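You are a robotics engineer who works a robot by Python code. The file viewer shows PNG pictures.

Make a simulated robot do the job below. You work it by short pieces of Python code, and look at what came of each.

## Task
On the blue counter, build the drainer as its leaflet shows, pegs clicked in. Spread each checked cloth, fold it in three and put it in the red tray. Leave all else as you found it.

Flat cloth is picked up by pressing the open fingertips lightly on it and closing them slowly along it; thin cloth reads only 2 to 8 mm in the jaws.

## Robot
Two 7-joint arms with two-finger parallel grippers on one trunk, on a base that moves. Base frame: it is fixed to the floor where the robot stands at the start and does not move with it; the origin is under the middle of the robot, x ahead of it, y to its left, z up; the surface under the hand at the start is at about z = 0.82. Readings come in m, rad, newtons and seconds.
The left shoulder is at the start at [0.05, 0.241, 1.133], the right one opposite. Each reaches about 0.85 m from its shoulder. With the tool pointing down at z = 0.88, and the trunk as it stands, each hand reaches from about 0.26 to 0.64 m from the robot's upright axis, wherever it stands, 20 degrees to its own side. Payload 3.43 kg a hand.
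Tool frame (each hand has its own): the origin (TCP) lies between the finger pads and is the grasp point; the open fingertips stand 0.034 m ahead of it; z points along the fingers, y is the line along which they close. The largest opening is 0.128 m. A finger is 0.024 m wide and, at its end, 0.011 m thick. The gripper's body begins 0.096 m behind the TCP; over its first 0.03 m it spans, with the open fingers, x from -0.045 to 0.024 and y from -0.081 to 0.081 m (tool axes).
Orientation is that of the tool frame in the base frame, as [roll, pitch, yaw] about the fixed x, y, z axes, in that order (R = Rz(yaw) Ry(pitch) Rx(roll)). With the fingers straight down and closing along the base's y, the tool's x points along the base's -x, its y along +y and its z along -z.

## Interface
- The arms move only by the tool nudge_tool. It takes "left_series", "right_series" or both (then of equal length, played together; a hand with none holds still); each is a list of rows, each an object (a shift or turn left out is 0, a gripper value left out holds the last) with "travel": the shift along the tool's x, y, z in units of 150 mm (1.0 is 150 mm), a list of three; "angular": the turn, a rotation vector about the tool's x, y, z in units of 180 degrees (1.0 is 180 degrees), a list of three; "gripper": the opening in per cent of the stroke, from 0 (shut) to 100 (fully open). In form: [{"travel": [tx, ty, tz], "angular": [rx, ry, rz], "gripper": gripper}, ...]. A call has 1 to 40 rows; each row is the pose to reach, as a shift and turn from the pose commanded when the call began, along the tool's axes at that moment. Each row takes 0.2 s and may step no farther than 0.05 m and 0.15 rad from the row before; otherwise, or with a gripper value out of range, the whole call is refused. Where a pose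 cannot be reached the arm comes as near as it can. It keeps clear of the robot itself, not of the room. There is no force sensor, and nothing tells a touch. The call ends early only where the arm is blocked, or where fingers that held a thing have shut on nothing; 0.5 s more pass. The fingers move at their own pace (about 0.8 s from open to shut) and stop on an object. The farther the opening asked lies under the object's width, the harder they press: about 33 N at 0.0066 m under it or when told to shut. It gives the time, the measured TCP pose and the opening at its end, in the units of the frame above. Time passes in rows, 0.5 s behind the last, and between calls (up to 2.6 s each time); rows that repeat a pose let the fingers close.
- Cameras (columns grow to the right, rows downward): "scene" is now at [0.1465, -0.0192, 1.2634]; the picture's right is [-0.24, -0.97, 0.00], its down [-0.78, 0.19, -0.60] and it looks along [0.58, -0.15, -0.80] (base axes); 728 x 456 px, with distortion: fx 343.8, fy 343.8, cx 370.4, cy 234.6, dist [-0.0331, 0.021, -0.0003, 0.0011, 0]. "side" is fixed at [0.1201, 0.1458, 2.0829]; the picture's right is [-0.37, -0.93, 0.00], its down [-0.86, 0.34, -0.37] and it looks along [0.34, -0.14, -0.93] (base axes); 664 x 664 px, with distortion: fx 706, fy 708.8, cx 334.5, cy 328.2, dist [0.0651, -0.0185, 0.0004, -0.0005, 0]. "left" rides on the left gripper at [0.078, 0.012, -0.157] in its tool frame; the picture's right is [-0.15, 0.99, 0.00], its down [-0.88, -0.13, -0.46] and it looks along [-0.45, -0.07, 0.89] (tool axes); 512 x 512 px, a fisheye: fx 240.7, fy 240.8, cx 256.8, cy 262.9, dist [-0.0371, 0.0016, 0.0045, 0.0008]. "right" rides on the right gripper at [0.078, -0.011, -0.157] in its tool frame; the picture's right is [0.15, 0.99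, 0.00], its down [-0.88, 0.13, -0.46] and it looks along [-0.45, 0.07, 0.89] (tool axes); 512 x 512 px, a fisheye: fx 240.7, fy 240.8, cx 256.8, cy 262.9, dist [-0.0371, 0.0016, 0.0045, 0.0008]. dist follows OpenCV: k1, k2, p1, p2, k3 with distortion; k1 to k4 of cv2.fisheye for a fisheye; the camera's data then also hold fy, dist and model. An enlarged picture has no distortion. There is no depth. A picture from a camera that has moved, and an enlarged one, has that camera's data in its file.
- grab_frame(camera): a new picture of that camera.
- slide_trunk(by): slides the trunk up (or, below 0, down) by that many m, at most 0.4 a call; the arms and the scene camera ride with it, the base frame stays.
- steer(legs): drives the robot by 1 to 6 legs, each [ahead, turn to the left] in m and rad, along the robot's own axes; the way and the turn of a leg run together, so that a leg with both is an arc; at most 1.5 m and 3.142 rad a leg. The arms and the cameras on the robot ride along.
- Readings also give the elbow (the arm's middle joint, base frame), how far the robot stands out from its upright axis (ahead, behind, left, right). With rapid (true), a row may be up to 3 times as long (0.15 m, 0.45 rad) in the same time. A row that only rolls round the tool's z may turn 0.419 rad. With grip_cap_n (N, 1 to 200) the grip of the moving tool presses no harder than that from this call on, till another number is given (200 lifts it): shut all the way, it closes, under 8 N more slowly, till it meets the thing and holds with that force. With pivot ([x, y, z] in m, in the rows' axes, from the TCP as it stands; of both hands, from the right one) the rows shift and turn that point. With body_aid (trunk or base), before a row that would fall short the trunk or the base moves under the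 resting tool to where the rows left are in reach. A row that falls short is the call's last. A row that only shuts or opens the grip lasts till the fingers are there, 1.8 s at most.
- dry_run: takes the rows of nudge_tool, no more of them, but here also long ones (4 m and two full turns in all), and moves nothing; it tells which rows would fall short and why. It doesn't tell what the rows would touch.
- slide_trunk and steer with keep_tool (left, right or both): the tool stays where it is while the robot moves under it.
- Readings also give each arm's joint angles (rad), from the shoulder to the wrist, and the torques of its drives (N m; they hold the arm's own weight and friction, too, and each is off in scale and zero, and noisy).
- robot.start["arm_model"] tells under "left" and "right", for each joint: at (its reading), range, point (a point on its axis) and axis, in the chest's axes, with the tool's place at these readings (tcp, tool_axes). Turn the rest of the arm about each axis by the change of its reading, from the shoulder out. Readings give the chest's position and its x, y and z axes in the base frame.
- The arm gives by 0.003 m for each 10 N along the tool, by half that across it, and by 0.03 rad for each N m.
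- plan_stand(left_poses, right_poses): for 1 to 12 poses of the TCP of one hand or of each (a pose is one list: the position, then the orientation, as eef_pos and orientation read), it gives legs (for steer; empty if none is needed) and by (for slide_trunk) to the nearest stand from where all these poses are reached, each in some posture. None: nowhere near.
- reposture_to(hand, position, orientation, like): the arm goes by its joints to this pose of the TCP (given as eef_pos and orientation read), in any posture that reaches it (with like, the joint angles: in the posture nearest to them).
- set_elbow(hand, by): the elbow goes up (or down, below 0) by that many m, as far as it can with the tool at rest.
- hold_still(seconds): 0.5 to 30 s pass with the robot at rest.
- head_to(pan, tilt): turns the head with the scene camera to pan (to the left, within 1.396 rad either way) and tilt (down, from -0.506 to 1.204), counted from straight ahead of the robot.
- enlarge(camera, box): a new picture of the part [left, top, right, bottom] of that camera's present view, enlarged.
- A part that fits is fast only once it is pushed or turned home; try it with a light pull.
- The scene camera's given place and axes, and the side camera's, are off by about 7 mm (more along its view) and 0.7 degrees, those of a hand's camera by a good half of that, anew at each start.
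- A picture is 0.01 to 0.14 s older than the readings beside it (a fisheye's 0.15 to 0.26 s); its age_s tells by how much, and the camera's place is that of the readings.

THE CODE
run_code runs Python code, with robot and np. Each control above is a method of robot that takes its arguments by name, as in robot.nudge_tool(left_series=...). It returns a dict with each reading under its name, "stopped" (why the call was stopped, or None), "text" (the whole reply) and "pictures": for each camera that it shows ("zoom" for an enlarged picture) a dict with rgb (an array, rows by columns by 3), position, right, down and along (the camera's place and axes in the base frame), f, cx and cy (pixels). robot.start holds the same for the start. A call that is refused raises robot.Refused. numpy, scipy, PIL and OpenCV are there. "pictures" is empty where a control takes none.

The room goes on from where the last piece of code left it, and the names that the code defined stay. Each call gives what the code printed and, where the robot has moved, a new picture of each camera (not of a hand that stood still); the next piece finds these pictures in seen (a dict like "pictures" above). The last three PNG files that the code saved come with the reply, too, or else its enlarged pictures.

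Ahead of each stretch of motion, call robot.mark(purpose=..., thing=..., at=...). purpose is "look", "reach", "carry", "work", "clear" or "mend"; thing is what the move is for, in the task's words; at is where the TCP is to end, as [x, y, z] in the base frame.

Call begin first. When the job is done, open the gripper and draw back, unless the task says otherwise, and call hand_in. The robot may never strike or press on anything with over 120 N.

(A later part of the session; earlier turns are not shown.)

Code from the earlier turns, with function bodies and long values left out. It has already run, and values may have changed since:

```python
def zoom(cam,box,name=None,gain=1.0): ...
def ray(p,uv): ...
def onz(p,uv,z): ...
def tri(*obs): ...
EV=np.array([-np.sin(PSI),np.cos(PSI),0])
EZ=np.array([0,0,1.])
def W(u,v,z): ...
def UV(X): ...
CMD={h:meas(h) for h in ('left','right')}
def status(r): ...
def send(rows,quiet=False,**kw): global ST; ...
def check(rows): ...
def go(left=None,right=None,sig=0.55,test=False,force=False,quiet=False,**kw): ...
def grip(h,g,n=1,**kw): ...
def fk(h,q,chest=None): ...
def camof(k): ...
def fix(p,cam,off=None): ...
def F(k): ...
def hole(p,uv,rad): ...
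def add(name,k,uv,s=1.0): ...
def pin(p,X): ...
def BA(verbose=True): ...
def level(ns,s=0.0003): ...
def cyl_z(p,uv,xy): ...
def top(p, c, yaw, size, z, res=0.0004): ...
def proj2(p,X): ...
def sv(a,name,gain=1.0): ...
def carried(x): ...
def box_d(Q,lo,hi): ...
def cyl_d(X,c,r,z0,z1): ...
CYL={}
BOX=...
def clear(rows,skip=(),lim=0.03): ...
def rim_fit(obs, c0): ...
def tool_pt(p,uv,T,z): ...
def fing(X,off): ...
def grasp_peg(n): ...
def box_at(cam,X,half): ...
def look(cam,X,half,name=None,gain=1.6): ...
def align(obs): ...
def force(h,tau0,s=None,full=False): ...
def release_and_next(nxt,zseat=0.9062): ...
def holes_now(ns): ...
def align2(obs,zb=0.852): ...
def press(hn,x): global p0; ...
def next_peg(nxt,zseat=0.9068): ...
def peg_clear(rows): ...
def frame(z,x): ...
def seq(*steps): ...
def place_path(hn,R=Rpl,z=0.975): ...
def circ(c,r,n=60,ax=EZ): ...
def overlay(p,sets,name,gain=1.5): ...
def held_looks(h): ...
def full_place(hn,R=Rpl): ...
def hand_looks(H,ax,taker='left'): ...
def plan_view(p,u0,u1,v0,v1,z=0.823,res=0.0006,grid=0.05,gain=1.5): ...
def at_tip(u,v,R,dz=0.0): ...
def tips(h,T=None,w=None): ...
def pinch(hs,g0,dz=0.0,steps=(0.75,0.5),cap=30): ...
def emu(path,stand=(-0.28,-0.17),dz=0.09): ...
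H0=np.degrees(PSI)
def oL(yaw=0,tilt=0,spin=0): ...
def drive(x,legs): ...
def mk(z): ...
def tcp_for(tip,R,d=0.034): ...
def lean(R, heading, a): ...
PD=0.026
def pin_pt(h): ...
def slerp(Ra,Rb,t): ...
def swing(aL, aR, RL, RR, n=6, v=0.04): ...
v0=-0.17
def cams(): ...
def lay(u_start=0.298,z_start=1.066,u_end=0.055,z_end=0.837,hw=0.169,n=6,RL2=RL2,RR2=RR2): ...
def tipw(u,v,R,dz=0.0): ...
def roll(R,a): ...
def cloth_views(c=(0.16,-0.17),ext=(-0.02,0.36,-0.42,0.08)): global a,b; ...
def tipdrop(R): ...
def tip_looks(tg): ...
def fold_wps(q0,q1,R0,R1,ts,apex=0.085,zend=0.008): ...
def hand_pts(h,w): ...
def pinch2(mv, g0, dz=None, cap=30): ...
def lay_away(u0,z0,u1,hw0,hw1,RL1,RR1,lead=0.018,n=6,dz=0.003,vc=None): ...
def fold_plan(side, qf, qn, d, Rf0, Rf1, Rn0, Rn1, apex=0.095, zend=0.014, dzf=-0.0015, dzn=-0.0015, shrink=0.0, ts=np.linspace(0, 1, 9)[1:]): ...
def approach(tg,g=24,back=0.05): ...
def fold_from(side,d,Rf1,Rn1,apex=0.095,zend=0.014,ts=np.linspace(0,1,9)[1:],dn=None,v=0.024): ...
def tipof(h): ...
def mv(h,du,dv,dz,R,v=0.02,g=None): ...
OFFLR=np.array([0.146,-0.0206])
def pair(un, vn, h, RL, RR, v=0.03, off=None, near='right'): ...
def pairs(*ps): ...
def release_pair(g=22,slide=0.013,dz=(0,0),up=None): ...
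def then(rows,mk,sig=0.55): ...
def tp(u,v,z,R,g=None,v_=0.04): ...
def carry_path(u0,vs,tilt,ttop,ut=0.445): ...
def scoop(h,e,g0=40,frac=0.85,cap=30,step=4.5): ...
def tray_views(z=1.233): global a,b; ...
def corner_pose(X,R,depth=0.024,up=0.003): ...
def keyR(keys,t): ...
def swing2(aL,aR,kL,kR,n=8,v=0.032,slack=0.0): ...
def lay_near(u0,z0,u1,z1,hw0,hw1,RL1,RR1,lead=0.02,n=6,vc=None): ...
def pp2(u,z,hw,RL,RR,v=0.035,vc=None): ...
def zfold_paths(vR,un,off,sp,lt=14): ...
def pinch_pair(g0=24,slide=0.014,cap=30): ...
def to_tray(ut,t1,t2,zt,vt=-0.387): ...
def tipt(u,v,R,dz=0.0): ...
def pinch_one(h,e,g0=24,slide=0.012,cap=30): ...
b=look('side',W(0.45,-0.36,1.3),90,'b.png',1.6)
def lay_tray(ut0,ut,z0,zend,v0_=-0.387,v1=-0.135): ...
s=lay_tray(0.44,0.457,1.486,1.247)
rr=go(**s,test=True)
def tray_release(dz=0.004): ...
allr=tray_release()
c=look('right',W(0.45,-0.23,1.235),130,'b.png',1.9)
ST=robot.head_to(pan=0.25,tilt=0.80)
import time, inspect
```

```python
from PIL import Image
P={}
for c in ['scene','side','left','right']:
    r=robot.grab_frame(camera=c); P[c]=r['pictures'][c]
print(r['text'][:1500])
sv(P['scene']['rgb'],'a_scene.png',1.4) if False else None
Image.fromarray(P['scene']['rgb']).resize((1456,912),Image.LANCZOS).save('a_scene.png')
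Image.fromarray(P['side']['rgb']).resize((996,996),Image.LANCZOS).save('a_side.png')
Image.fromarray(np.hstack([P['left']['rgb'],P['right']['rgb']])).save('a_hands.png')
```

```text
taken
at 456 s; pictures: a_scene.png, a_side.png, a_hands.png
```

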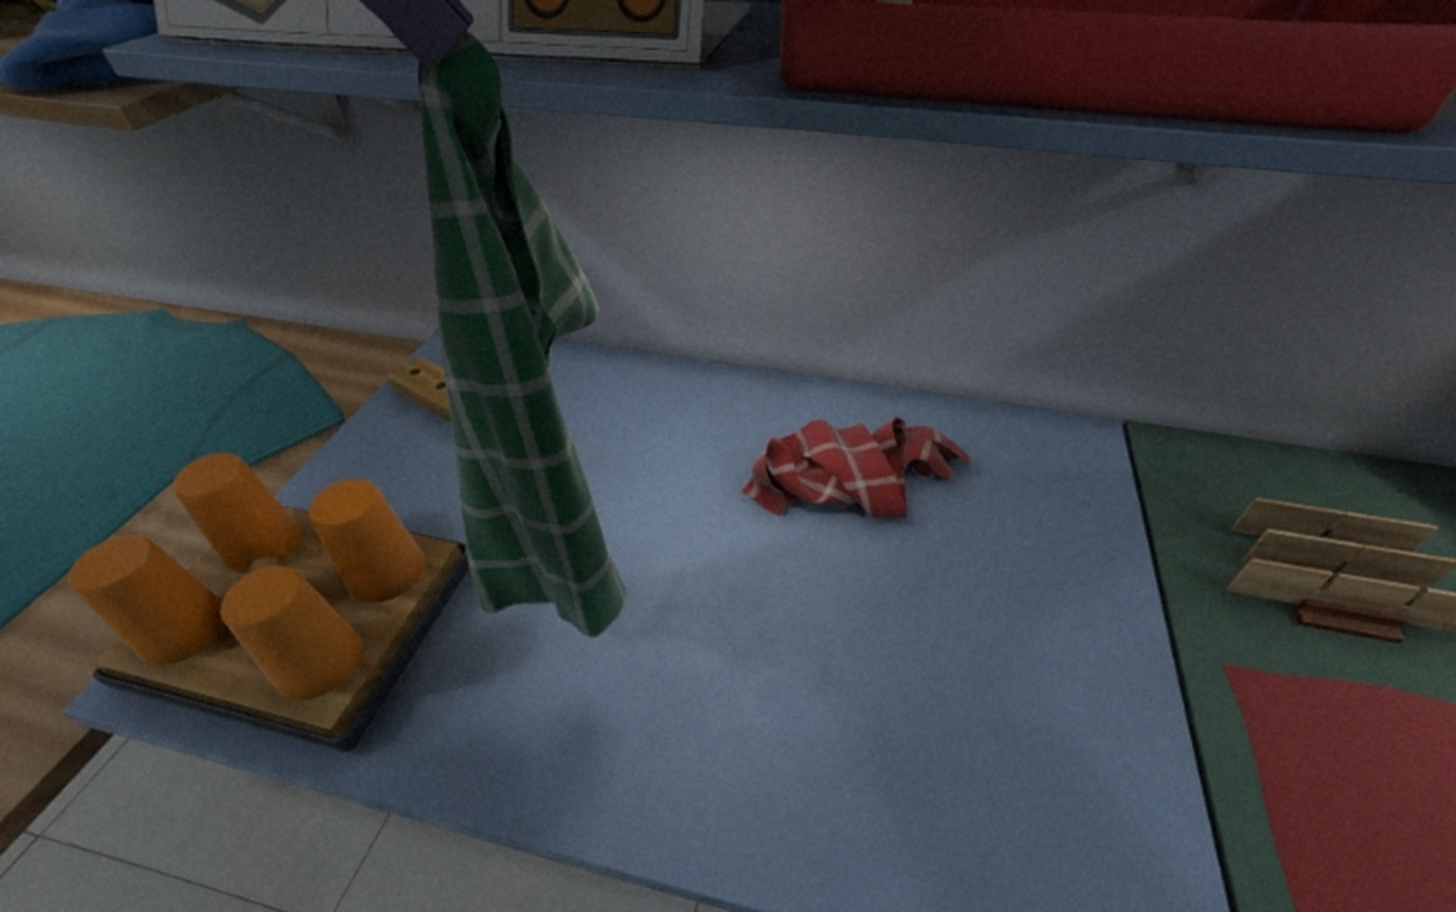

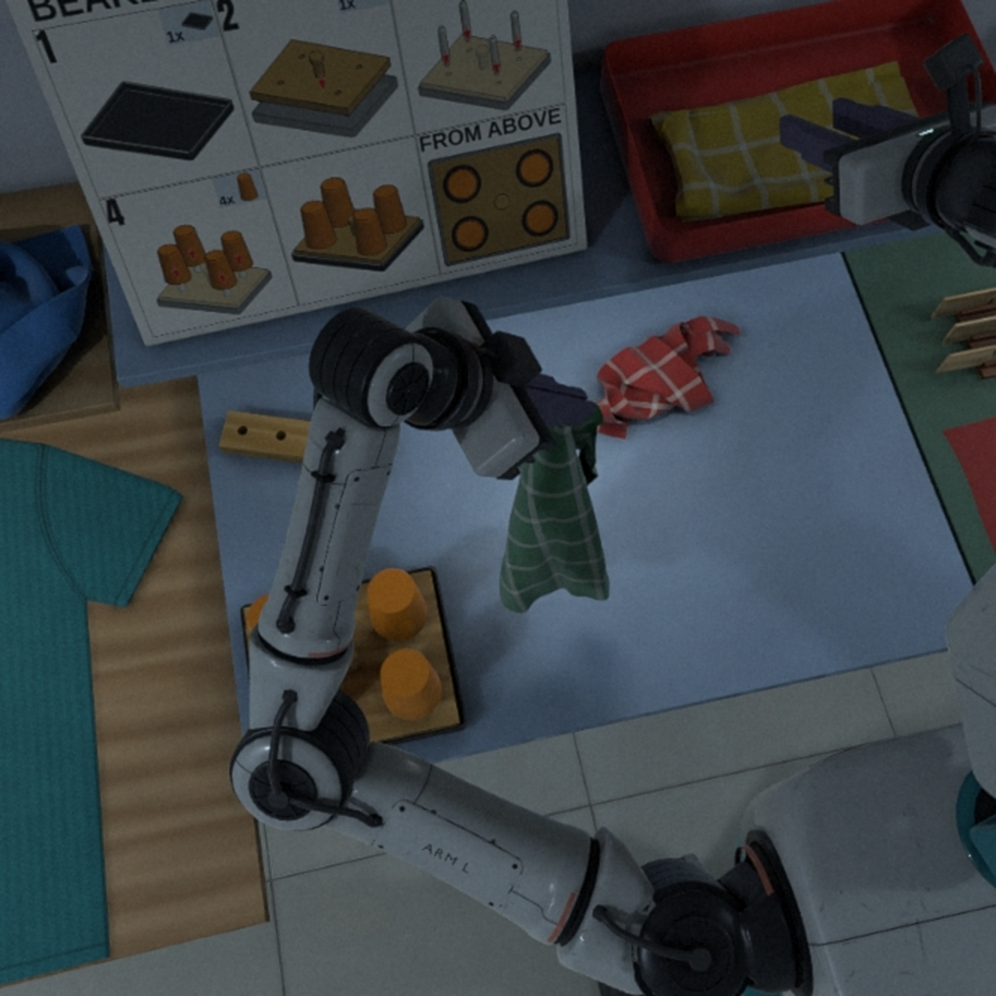

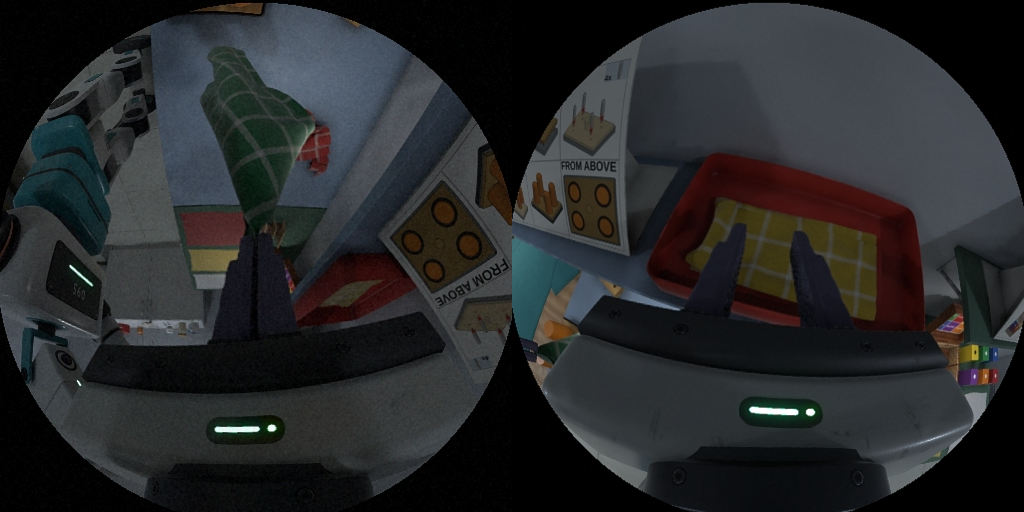

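```python
print(PD,H0,v0,OFFLR)
print(status(ST))
a=look('scene',W(0.19,0.05,0.95),70,'a.png',2.4)
b=look('side',W(0.19,0.05,0.97),70,'b.png',2.4)
c=look('scene',W(0.21,0.04,1.17),85,'c.png',2.6)
print(a['rgb'].shape,b['rgb'].shape)
```

```text
0.026 -9.050000000000002 -0.17 [ 0.146  -0.0206]
t 456.5 stopped=None
 left p=[ 0.4631 -0.0396  1.3025] dp(mm)=[-0.5 -0.5 -1.1] dR(deg)=[ 0.03 -0.16 -0.02] w=0.0019 q=[ 1.838  0.979 -1.047  1.494  2.117 -1.765 -0.506]
 right p=[ 0.5893 -0.3335  1.3616] dp(mm)=[-0.2  0.3 -1. ] dR(deg)=[-0.05 -0.09  0.29] w=0.0382 q=[ 2.423  0.227 -1.937  1.299 -1.489  1.077  0.972]
(453, 728, 3) (664, 664, 3)
at 456 s; pictures: a.png, b.png, c.png
```

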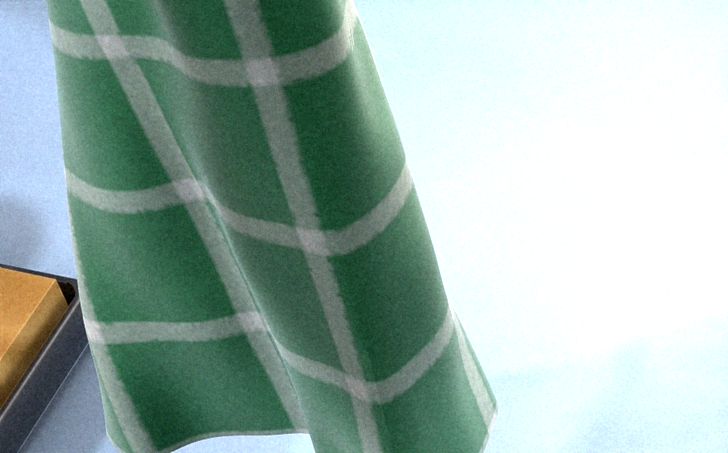

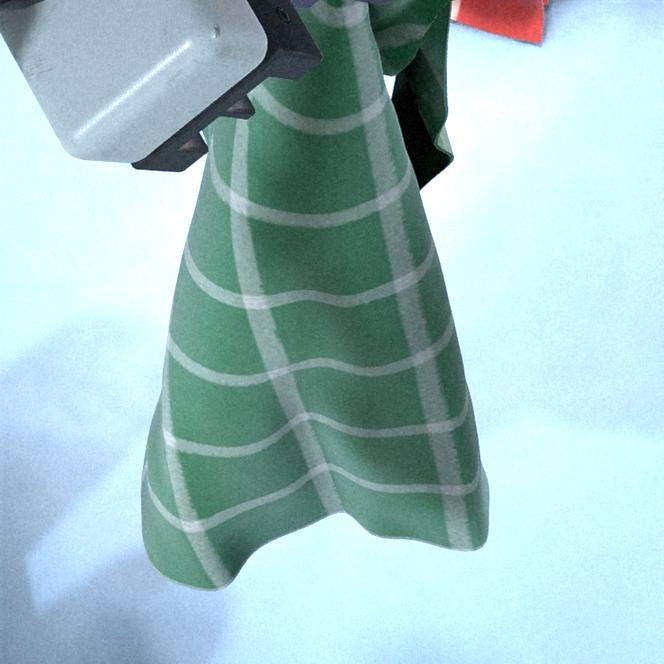

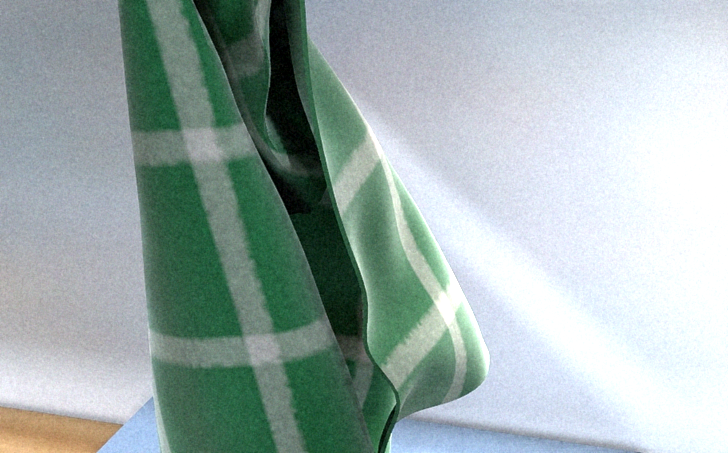

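```python
Rr=[tp(0.28,-0.30,1.36,oL(25,54,180)), tp(0.21,-0.35,1.27,oL(58,56,180)), tp(0.20,-0.31,1.12,oL(82,64,180)), tp(0.21,-0.22,0.985,oL(90,72,180),38)]
rows=go(right=Rr,test=True);clear(rows)
```

```text
18 rows: every row is in reach
clearance: {}
at 456 s; pictures: scene, side
```

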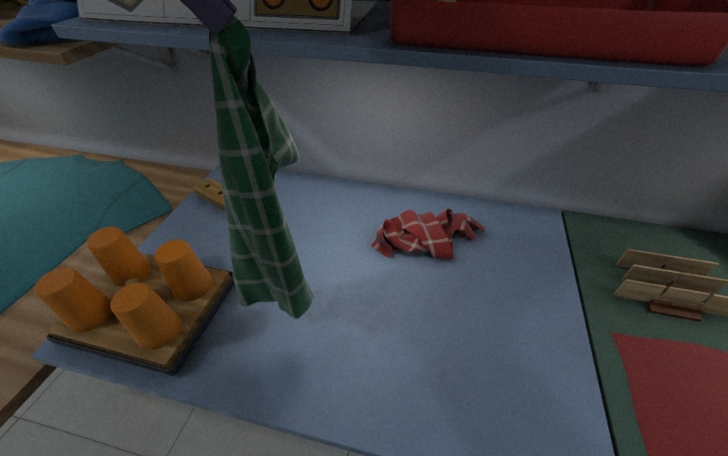

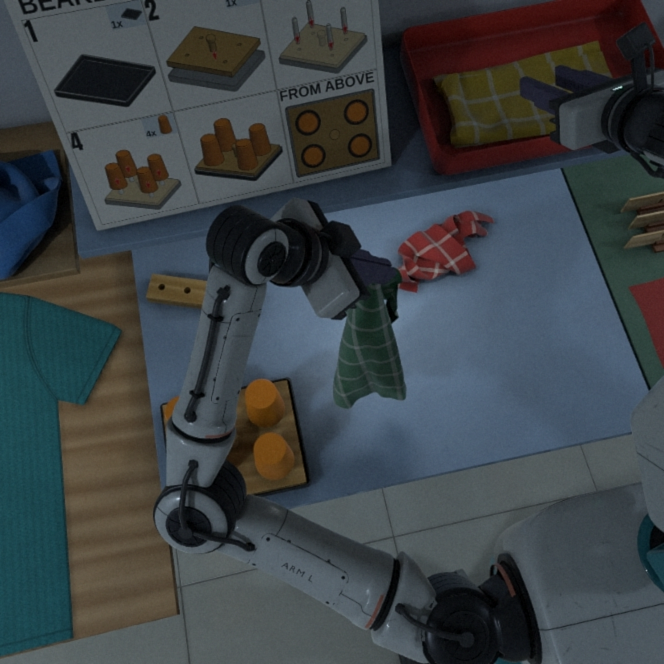

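```python
RL=CMD['left'][1]
L=[tp(0.19,0.05,1.28+0.04*k,RL) for k in (0.25,0.5,0.75,1.0)]
Rr=[tp(0.28,-0.30,1.36,oL(25,54,180)), tp(0.21,-0.35,1.27,oL(58,56,180)), tp(0.20,-0.30,1.12,oL(82,64,180)), tp(0.21,-0.19,0.985,oL(90,74,180),38)]
rows=go(left=L,right=Rr,test=True);clear(rows)
robot.mark(purpose='reach',thing='green checked cloth',at=list(map(float,rows['right'][-1][0])))
send(rows)
robot.hold_still(seconds=0.5)
a=look('right',W(0.2,0.05,1.05),130,'a.png',2.2)
b=look('right',W(0.2,0.05,0.95),60,'b.png',2.2)
```

```text
19 rows: every row is in reach
clearance: {}
t 460.8 stopped=None
 left p=[ 0.4631 -0.0398  1.3429] dp(mm)=[-0.5 -0.7 -0.7] dR(deg)=[ 0.04 -0.25  0.05] w=0.0019 q=[ 1.925  0.895 -1.03   1.365  2.112 -1.854 -0.487]
 right p=[ 0.443  -0.3256  0.9929] dp(mm)=[ 0.   0.5 -0.4] dR(deg)=[0.1  0.12 0.02] w=0.0483 q=[ 1.257  0.831 -1.646  1.56  -0.304  0.764 -1.723]
at 461 s; pictures: scene, right, left, side, a.png, b.png
```

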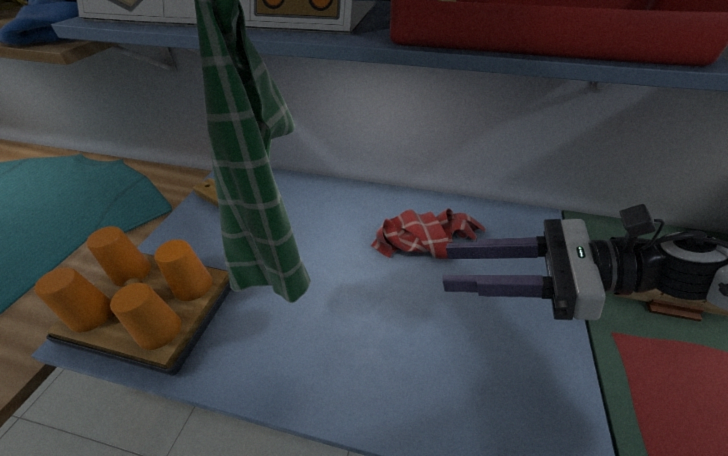

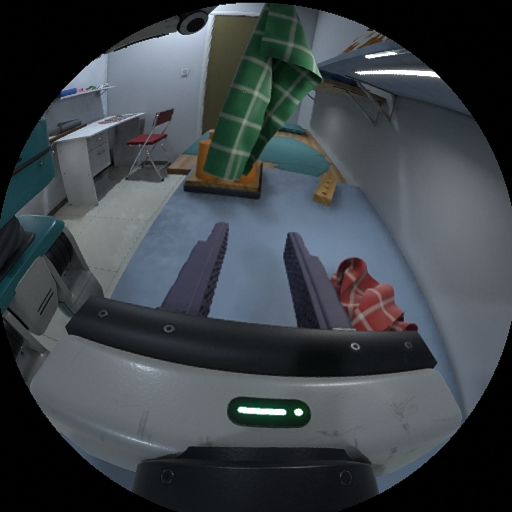

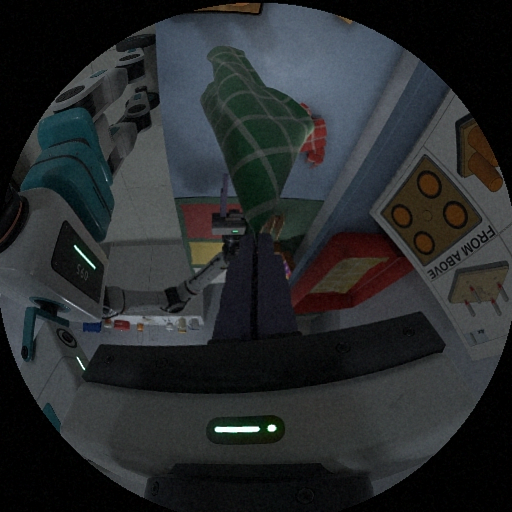

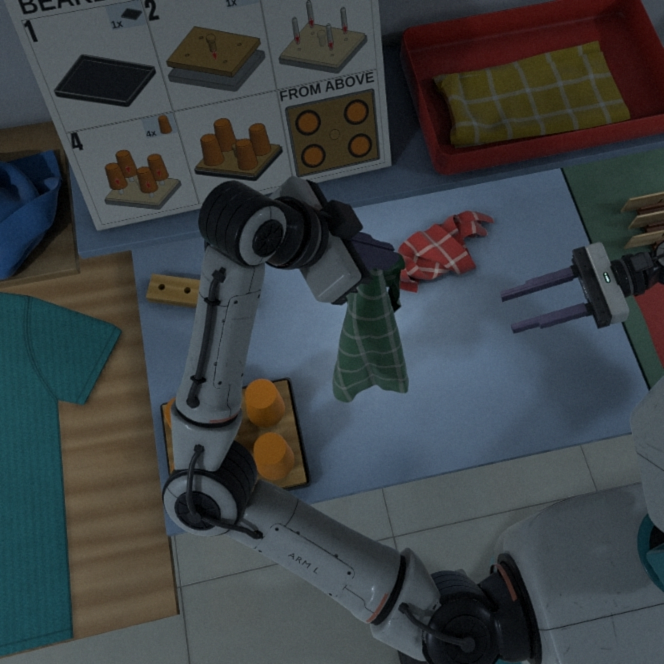

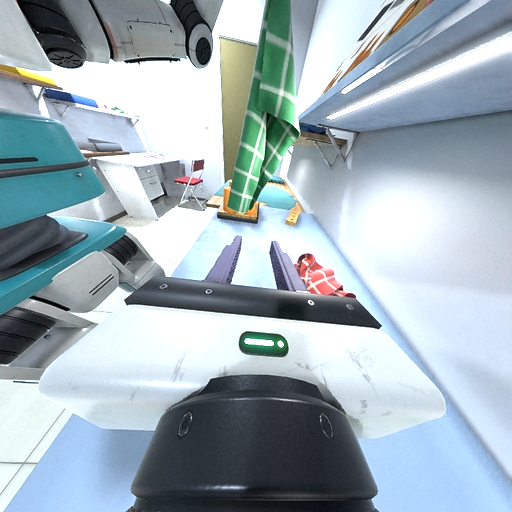

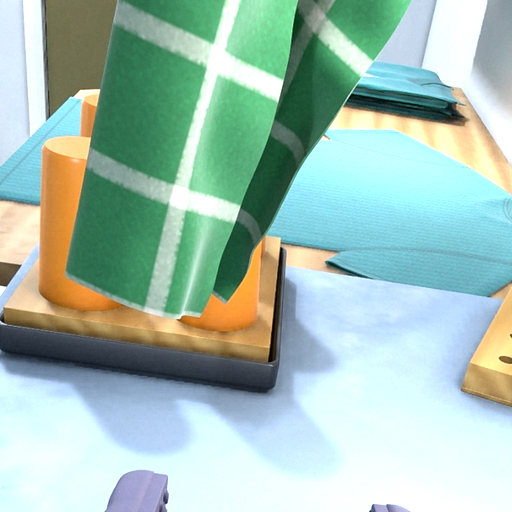

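```python
a=fix(zoom('right',[205,0,345,140],'a.png',1.8),'right')
b=fix(zoom('right',[195,110,280,195],'b.png',1.7),'right')
c=fix(zoom('scene',[170,150,350,310],'c.png',2.2),'scene')
for n in 'ab':
    Image.open(n+'.png').resize((1024,1024),Image.LANCZOS).save(n+'.png')
print(c['rgb'].shape)
```

```text
(453, 728, 3)
at 461 s; pictures: c.png, a.png, b.png
```

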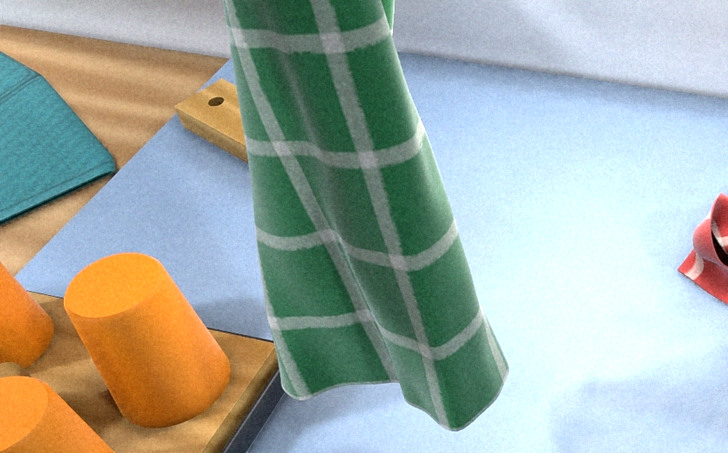

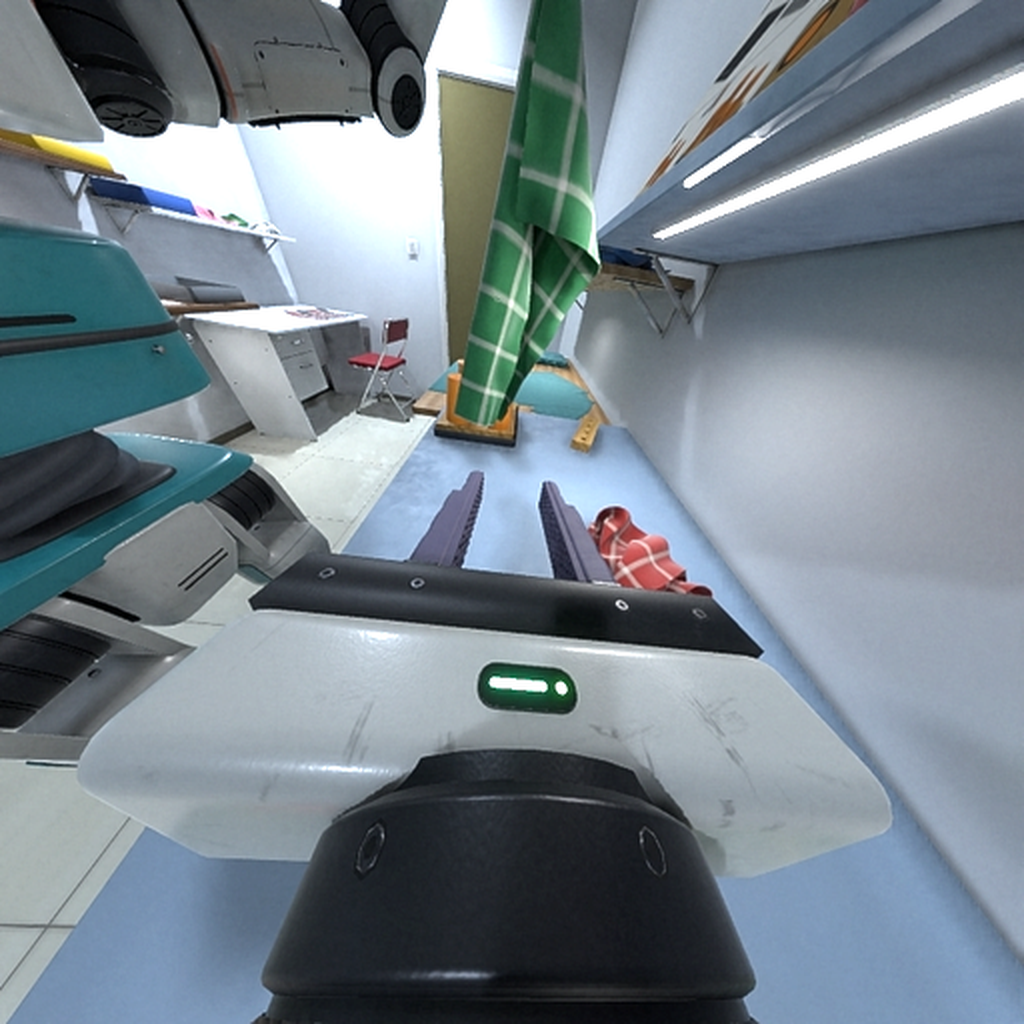

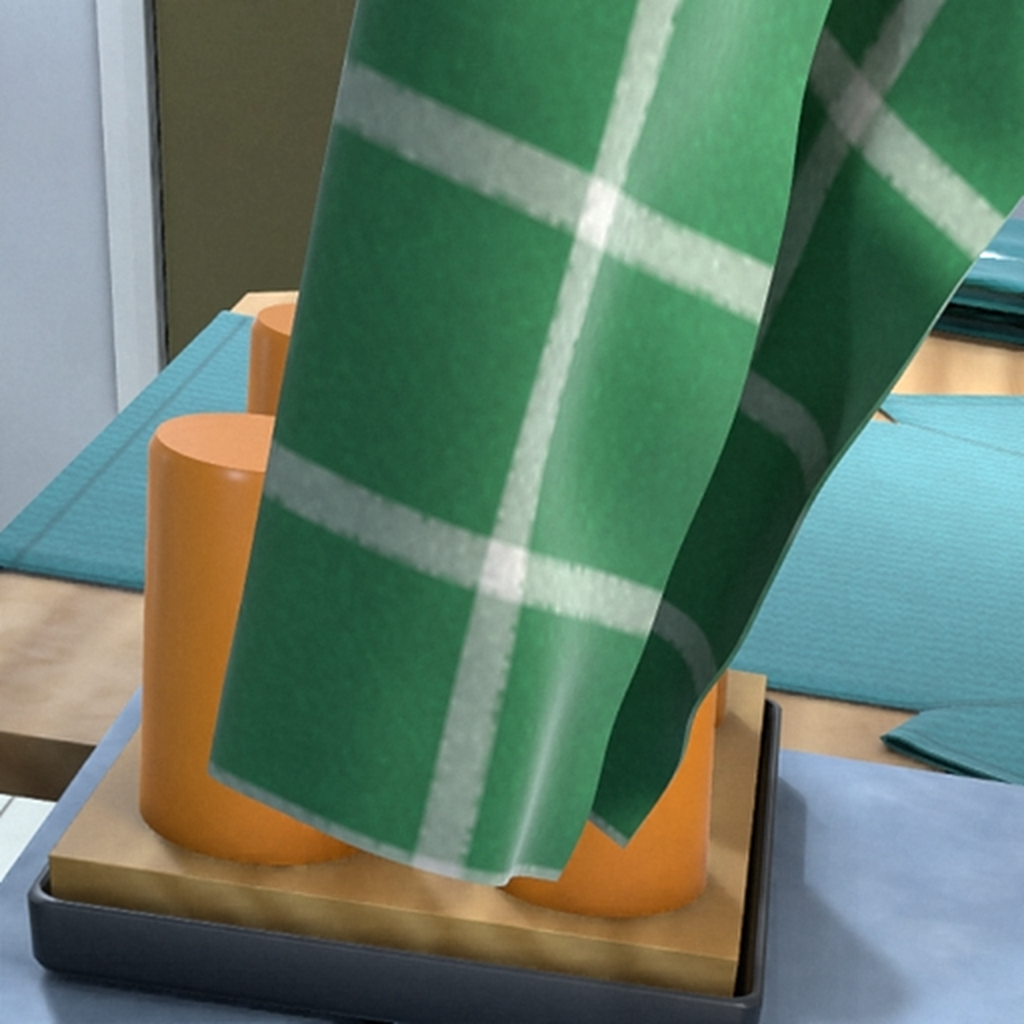

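```python
bR=b
a=fix(zoom('right',[225,40,330,145],'a.png',1.8),'right')
Image.open('a.png').resize((1024,1024),Image.LANCZOS).save('a.png')
c=fix(zoom('scene',[170,0,330,170],'c.png',2.6),'scene')
d=fix(zoom('left',[190,30,340,180],'b.png',2.8),'left')
Image.open('b.png').resize((1024,1024),Image.LANCZOS).save('b.png')
```

```text
at 461 s; pictures: a.png, c.png, b.png
```

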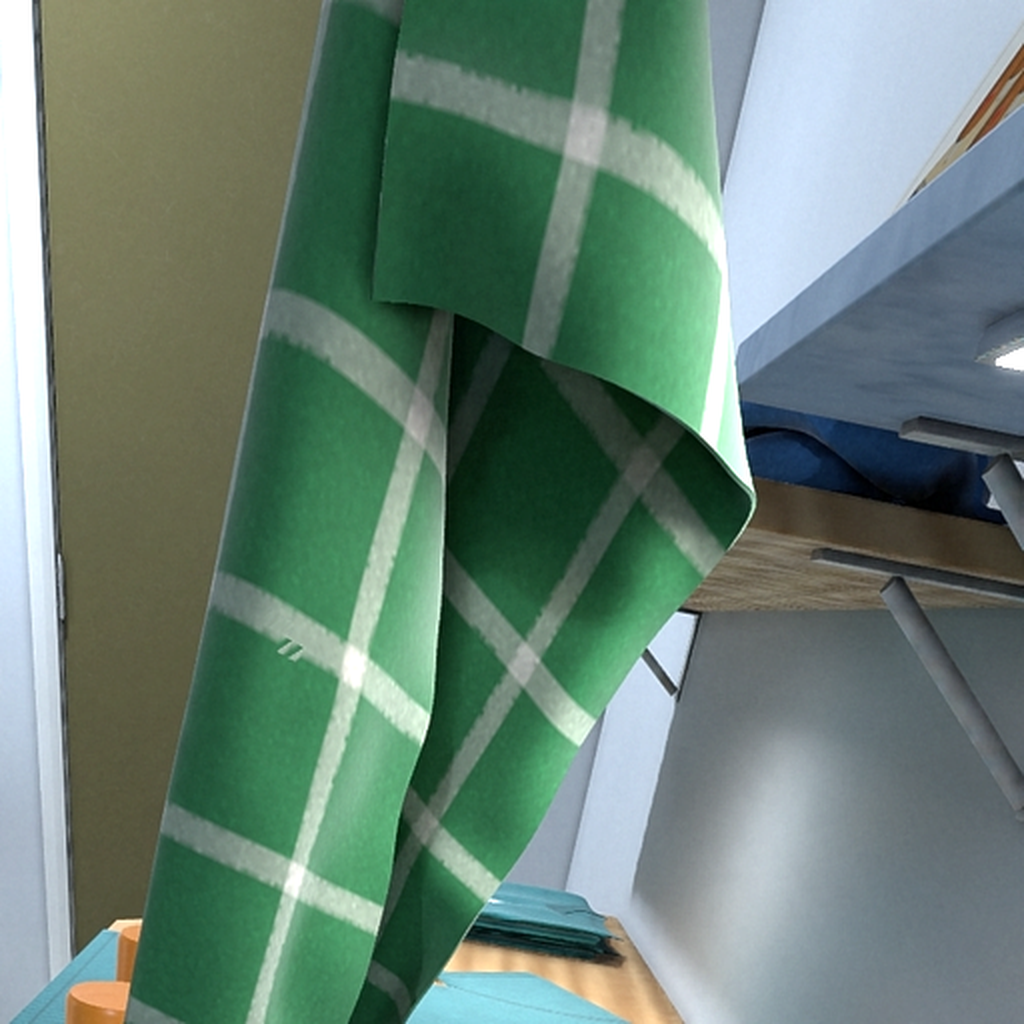

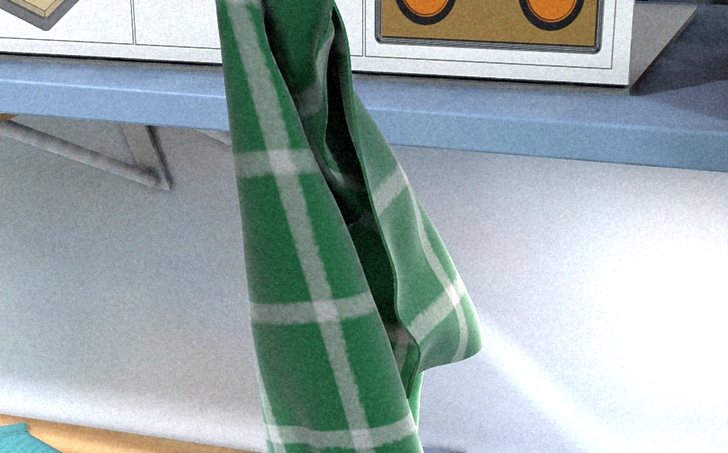

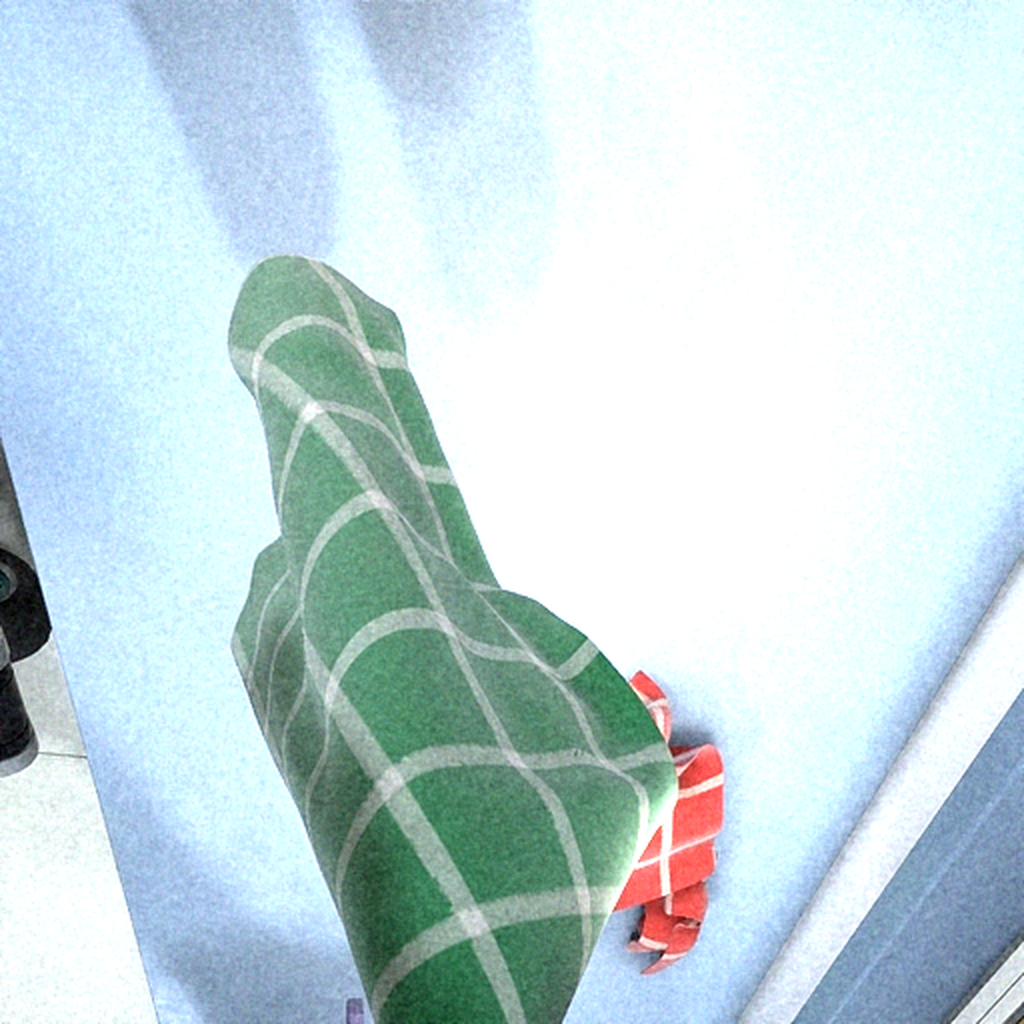

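```python
aD=a;dL=d
print(a['rgb'].shape,bR['rgb'].shape,d['rgb'].shape)
X,e=tri((bR,(628/2,847/2)),(dL,(400/2,320/2)));print('E',UV(X),e)
pl=pin_pt('left');print('pin',UV(pl),np.linalg.norm(X-pl))
for nm,uv in (('E',(628/2,847/2)),('F',(560/2,878/2)),('Fb',(508/2,882/2)),('L',(212/2,772/2))):
    o,dd=ray(bR,uv)
    for vv in (-0.02,0.0,0.02,0.04,0.06,0.08,0.1,0.12):
        t=(vv-UV(o)[1])/(dd@EV);Y=o+t*dd;print(nm,np.round(UV(Y),3),round(np.linalg.norm(Y-pl),3),np.round(proj2(dL,np.array([Y]))[0]*2))
s2=fix(zoom('scene',[200,230,330,311],'c.png',2.2),'scene')
s3=look('side',W(0.17,0.05,0.95),55,'b.png',2.4)
```

```text
(512, 512, 3) (512, 512, 3) (512, 512, 3)
E [0.1884 0.1149 0.9148] [0.0042, 0.0042]
pin [0.1894 0.0524 1.3232] 0.41312375498856135
E [ 0.189 -0.02   0.971] 0.36 [381. 751.]
E [0.188 0.    0.962] 0.365 [380. 700.]
E [0.188 0.02  0.954] 0.371 [380. 645.]
E [0.187 0.04  0.946] 0.378 [380. 586.]
E [0.186 0.06  0.937] 0.386 [380. 522.]
E [0.186 0.08  0.929] 0.395 [380. 452.]
E [0.185 0.1   0.921] 0.405 [380. 377.]
E [0.184 0.12  0.912] 0.416 [380. 295.]
F [ 0.179 -0.02   0.964] 0.367 [361. 742.]
F [0.178 0.    0.955] 0.372 [359. 690.]
F [0.176 0.02  0.947] 0.378 [357. 634.]
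F [0.175 0.04  0.938] 0.386 [354. 574.]
F [0.174 0.06  0.929] 0.394 [352. 509.]
F [0.172 0.08  0.92 ] 0.404 [349. 439.]
F [0.171 0.1   0.912] 0.415 [346. 363.]
F [0.17  0.12  0.903] 0.426 [343. 280.]
Fb [ 0.171 -0.02   0.962] 0.369 [345. 738.]
Fb [ 0.169 -0.     0.953] 0.374 [342. 686.]
Fb [0.167 0.02  0.944] 0.381 [338. 630.]
Fb [0.165 0.04  0.936] 0.389 [334. 569.]
Fb [0.163 0.06  0.927] 0.397 [329. 503.]
Fb [0.162 0.08  0.918] 0.407 [325. 433.]
Fb [0.16  0.1   0.909] 0.418 [319. 356.]
Fb [0.158 0.12  0.9  ] 0.43 [313. 272.]
L [ 0.124 -0.02   0.972] 0.364 [255. 740.]
L [0.12  0.    0.964] 0.369 [243. 686.]
L [0.115 0.02  0.956] 0.376 [229. 628.]
L [0.11  0.04  0.948] 0.384 [213. 565.]
L [0.106 0.06  0.94 ] 0.393 [197. 496.]
L [0.101 0.08  0.931] 0.403 [179. 421.]
L [0.096 0.1   0.923] 0.413 [159. 339.]
L [0.091 0.12  0.915] 0.425 [138. 248.]
at 461 s; pictures: c.png, b.png
```

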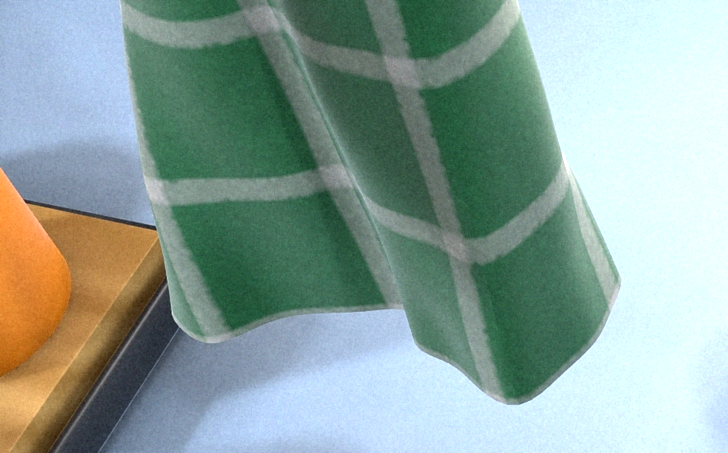

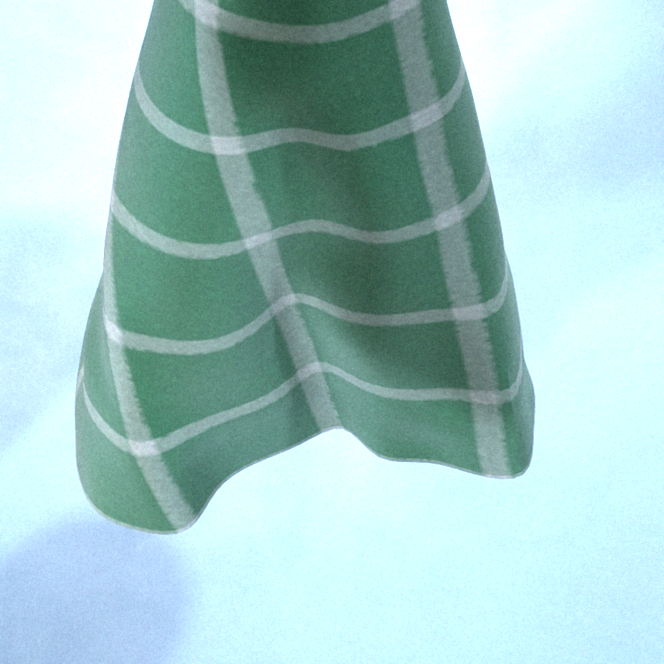

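```python
for j in robot.start['arm_model']['left']['joints'] if isinstance(robot.start['arm_model']['left'],dict) and 'joints' in robot.start['arm_model']['left'] else []: print(j['range'])
print(list(BOX.keys()),list(CYL.keys()))
for (u,v,z,yaw,t,sp) in [(0.12,0.0,1.32,-150,38,0),(0.10,0.0,1.32,-160,38,0),(0.12,0.0,1.32,-135,38,0),(0.13,0.0,1.32,-125,30,30),(0.13,0.0,1.32,-125,30,-30)]:
    R=oL(yaw,t,sp)
    L=[tp(0.19+(u-0.19)*k,0.05+(v-0.05)*k,1.32+(z-1.32)*k,slerp(CMD['left'][1],R,k)) for k in (0.5,1)]
    print((u,v,z,yaw,t,sp),'y axis',np.round(UV(W(0,0,0)+R[:,1])-UV(W(0,0,0)),2));rows=go(left=L,test=True);clear(rows)
```

```text
['counter', 'shelf', 'wall', 'leaflet', 'tableL', 'tableR', 'rack', 'rimF', 'rimL', 'rimR'] ['knob', 'GFR', 'GFL', 'GNR', 'GNL']
(0.12, 0.0, 1.32, -150, 38, 0) y axis [ 0.5  -0.87  0.  ]
12 rows: left hand would fall short: row 9, 10, 11, 12 (row 9: joint 5, 6 at its end (1 is at the shoulder); short by 0.009 m and 0.157 rad; no clear posture reaches the last pose from here; it does with the base 0.1 m ahead and 0.0 to the left; it does with the tool turned by [-0.07, -0.227, 0.122] rad about the base axes; with body_aid the robot looks for a place from which the rows are in reach)
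clearance: {'l:leaflet': (0.028, 11)}
(0.1, 0.0, 1.32, -160, 38, 0) y axis [ 0.34 -0.94  0.  ]
14 rows: left hand would fall short: row 9, 10, 11, 12, 13, 14 (row 9: joint 5, 6 at its end (1 is at the shoulder); short by 0.007 m and 0.105 rad; no clear posture reaches the last pose from here; it does with the base 0.2 m ahead and 0.0 to the left; it does with the tool turned by [-0.105, -0.209, 0.122] rad about the base axes; with body_aid the robot looks for a place from which the rows are in reach)
clearance: {}
(0.12, 0.0, 1.32, -135, 38, 0) y axis [ 0.71 -0.71  0.  ]
10 rows: left hand would fall short: row 9, 10 (row 9: joint 5, 6 at its end (1 is at the shoulder); short by 0.003 m and 0.052 rad; no clear posture reaches the last pose from here; it does with the base 0.1 m ahead and 0.0 to the left; it does with the tool turned by [0.157, -0.209, 0.0] rad about the base axes; with body_aid the robot looks for a place from which the rows are in reach)
clearance: {}
(0.13, 0.0, 1.32, -125, 30, 30) y axis [ 0.46 -0.85  0.25]
13 rows: every row is in reach
clearance: {}
(0.13, 0.0, 1.32, -125, 30, -30) y axis [ 0.96 -0.14 -0.25]
6 rows: every row is in reach
clearance: {}
at 461 s; pictures: scene, side
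```

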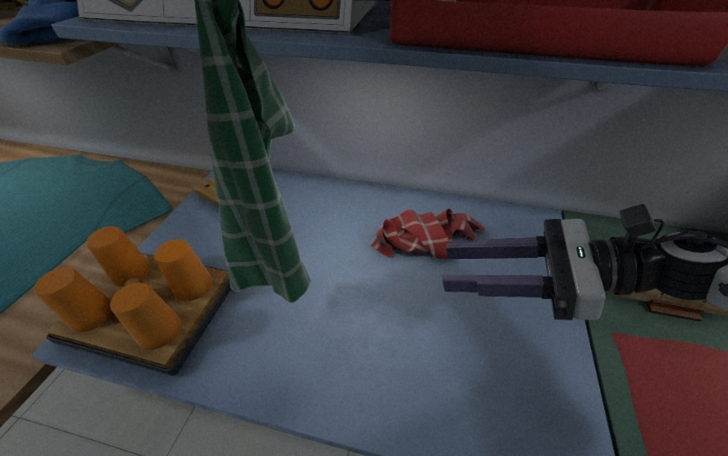

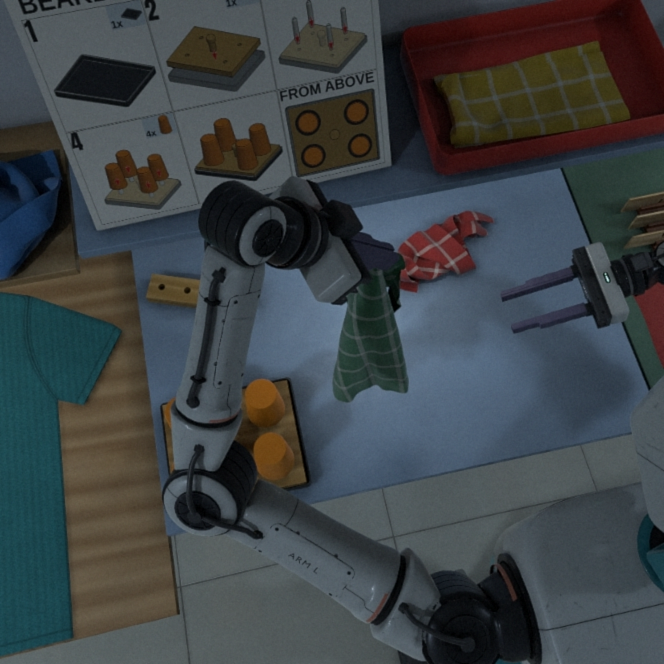

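```python
R=oL(-122,32,25)
L=[tp(0.19+(0.15-0.19)*k,0.05+(-0.02-0.05)*k,1.32+0.005*k,slerp(CMD['left'][1],R,k)) for k in (0.5,1)]
for w_ in L: w_['w']=0.11
Rr=[tp(0.22,-0.175,0.97,oL(93,76,180)),tp(0.228,-0.16,0.955,oL(96,78,180))]
rows=go(left=L,right=Rr,test=True);clear(rows)
robot.mark(purpose='work',thing='green checked cloth',at=list(map(float,rows['left'][-1][0])))
send(rows)
robot.hold_still(seconds=1.0)
a=look('right',W(0.19,0.0,0.95),55,'a.png',1.7)
b=look('scene',W(0.18,0.0,0.95),70,'b.png',2.2)
c=look('side',W(0.18,0.0,0.95),60,'c.png',2.4)
```

```text
13 rows: every row is in reach
clearance: {}
t 464.1 stopped=None
 left p=[ 0.425  -0.109   1.3497] dp(mm)=[-0.4 -0.6 -0.7] dR(deg)=[0.13 0.17 0.15] w=0.0019 q=[ 2.257  0.548 -1.684  1.007  2.587 -2.019 -1.737]
 right p=[ 0.468  -0.2995  0.9608] dp(mm)=[-0.4  0.7 -0.4] dR(deg)=[-0.19  0.08  0.05] w=0.0483 q=[ 1.166  0.614 -1.597  1.239 -0.262  0.97  -1.85 ]
at 466 s; pictures: scene, right, left, side, a.png, b.png, c.png
```

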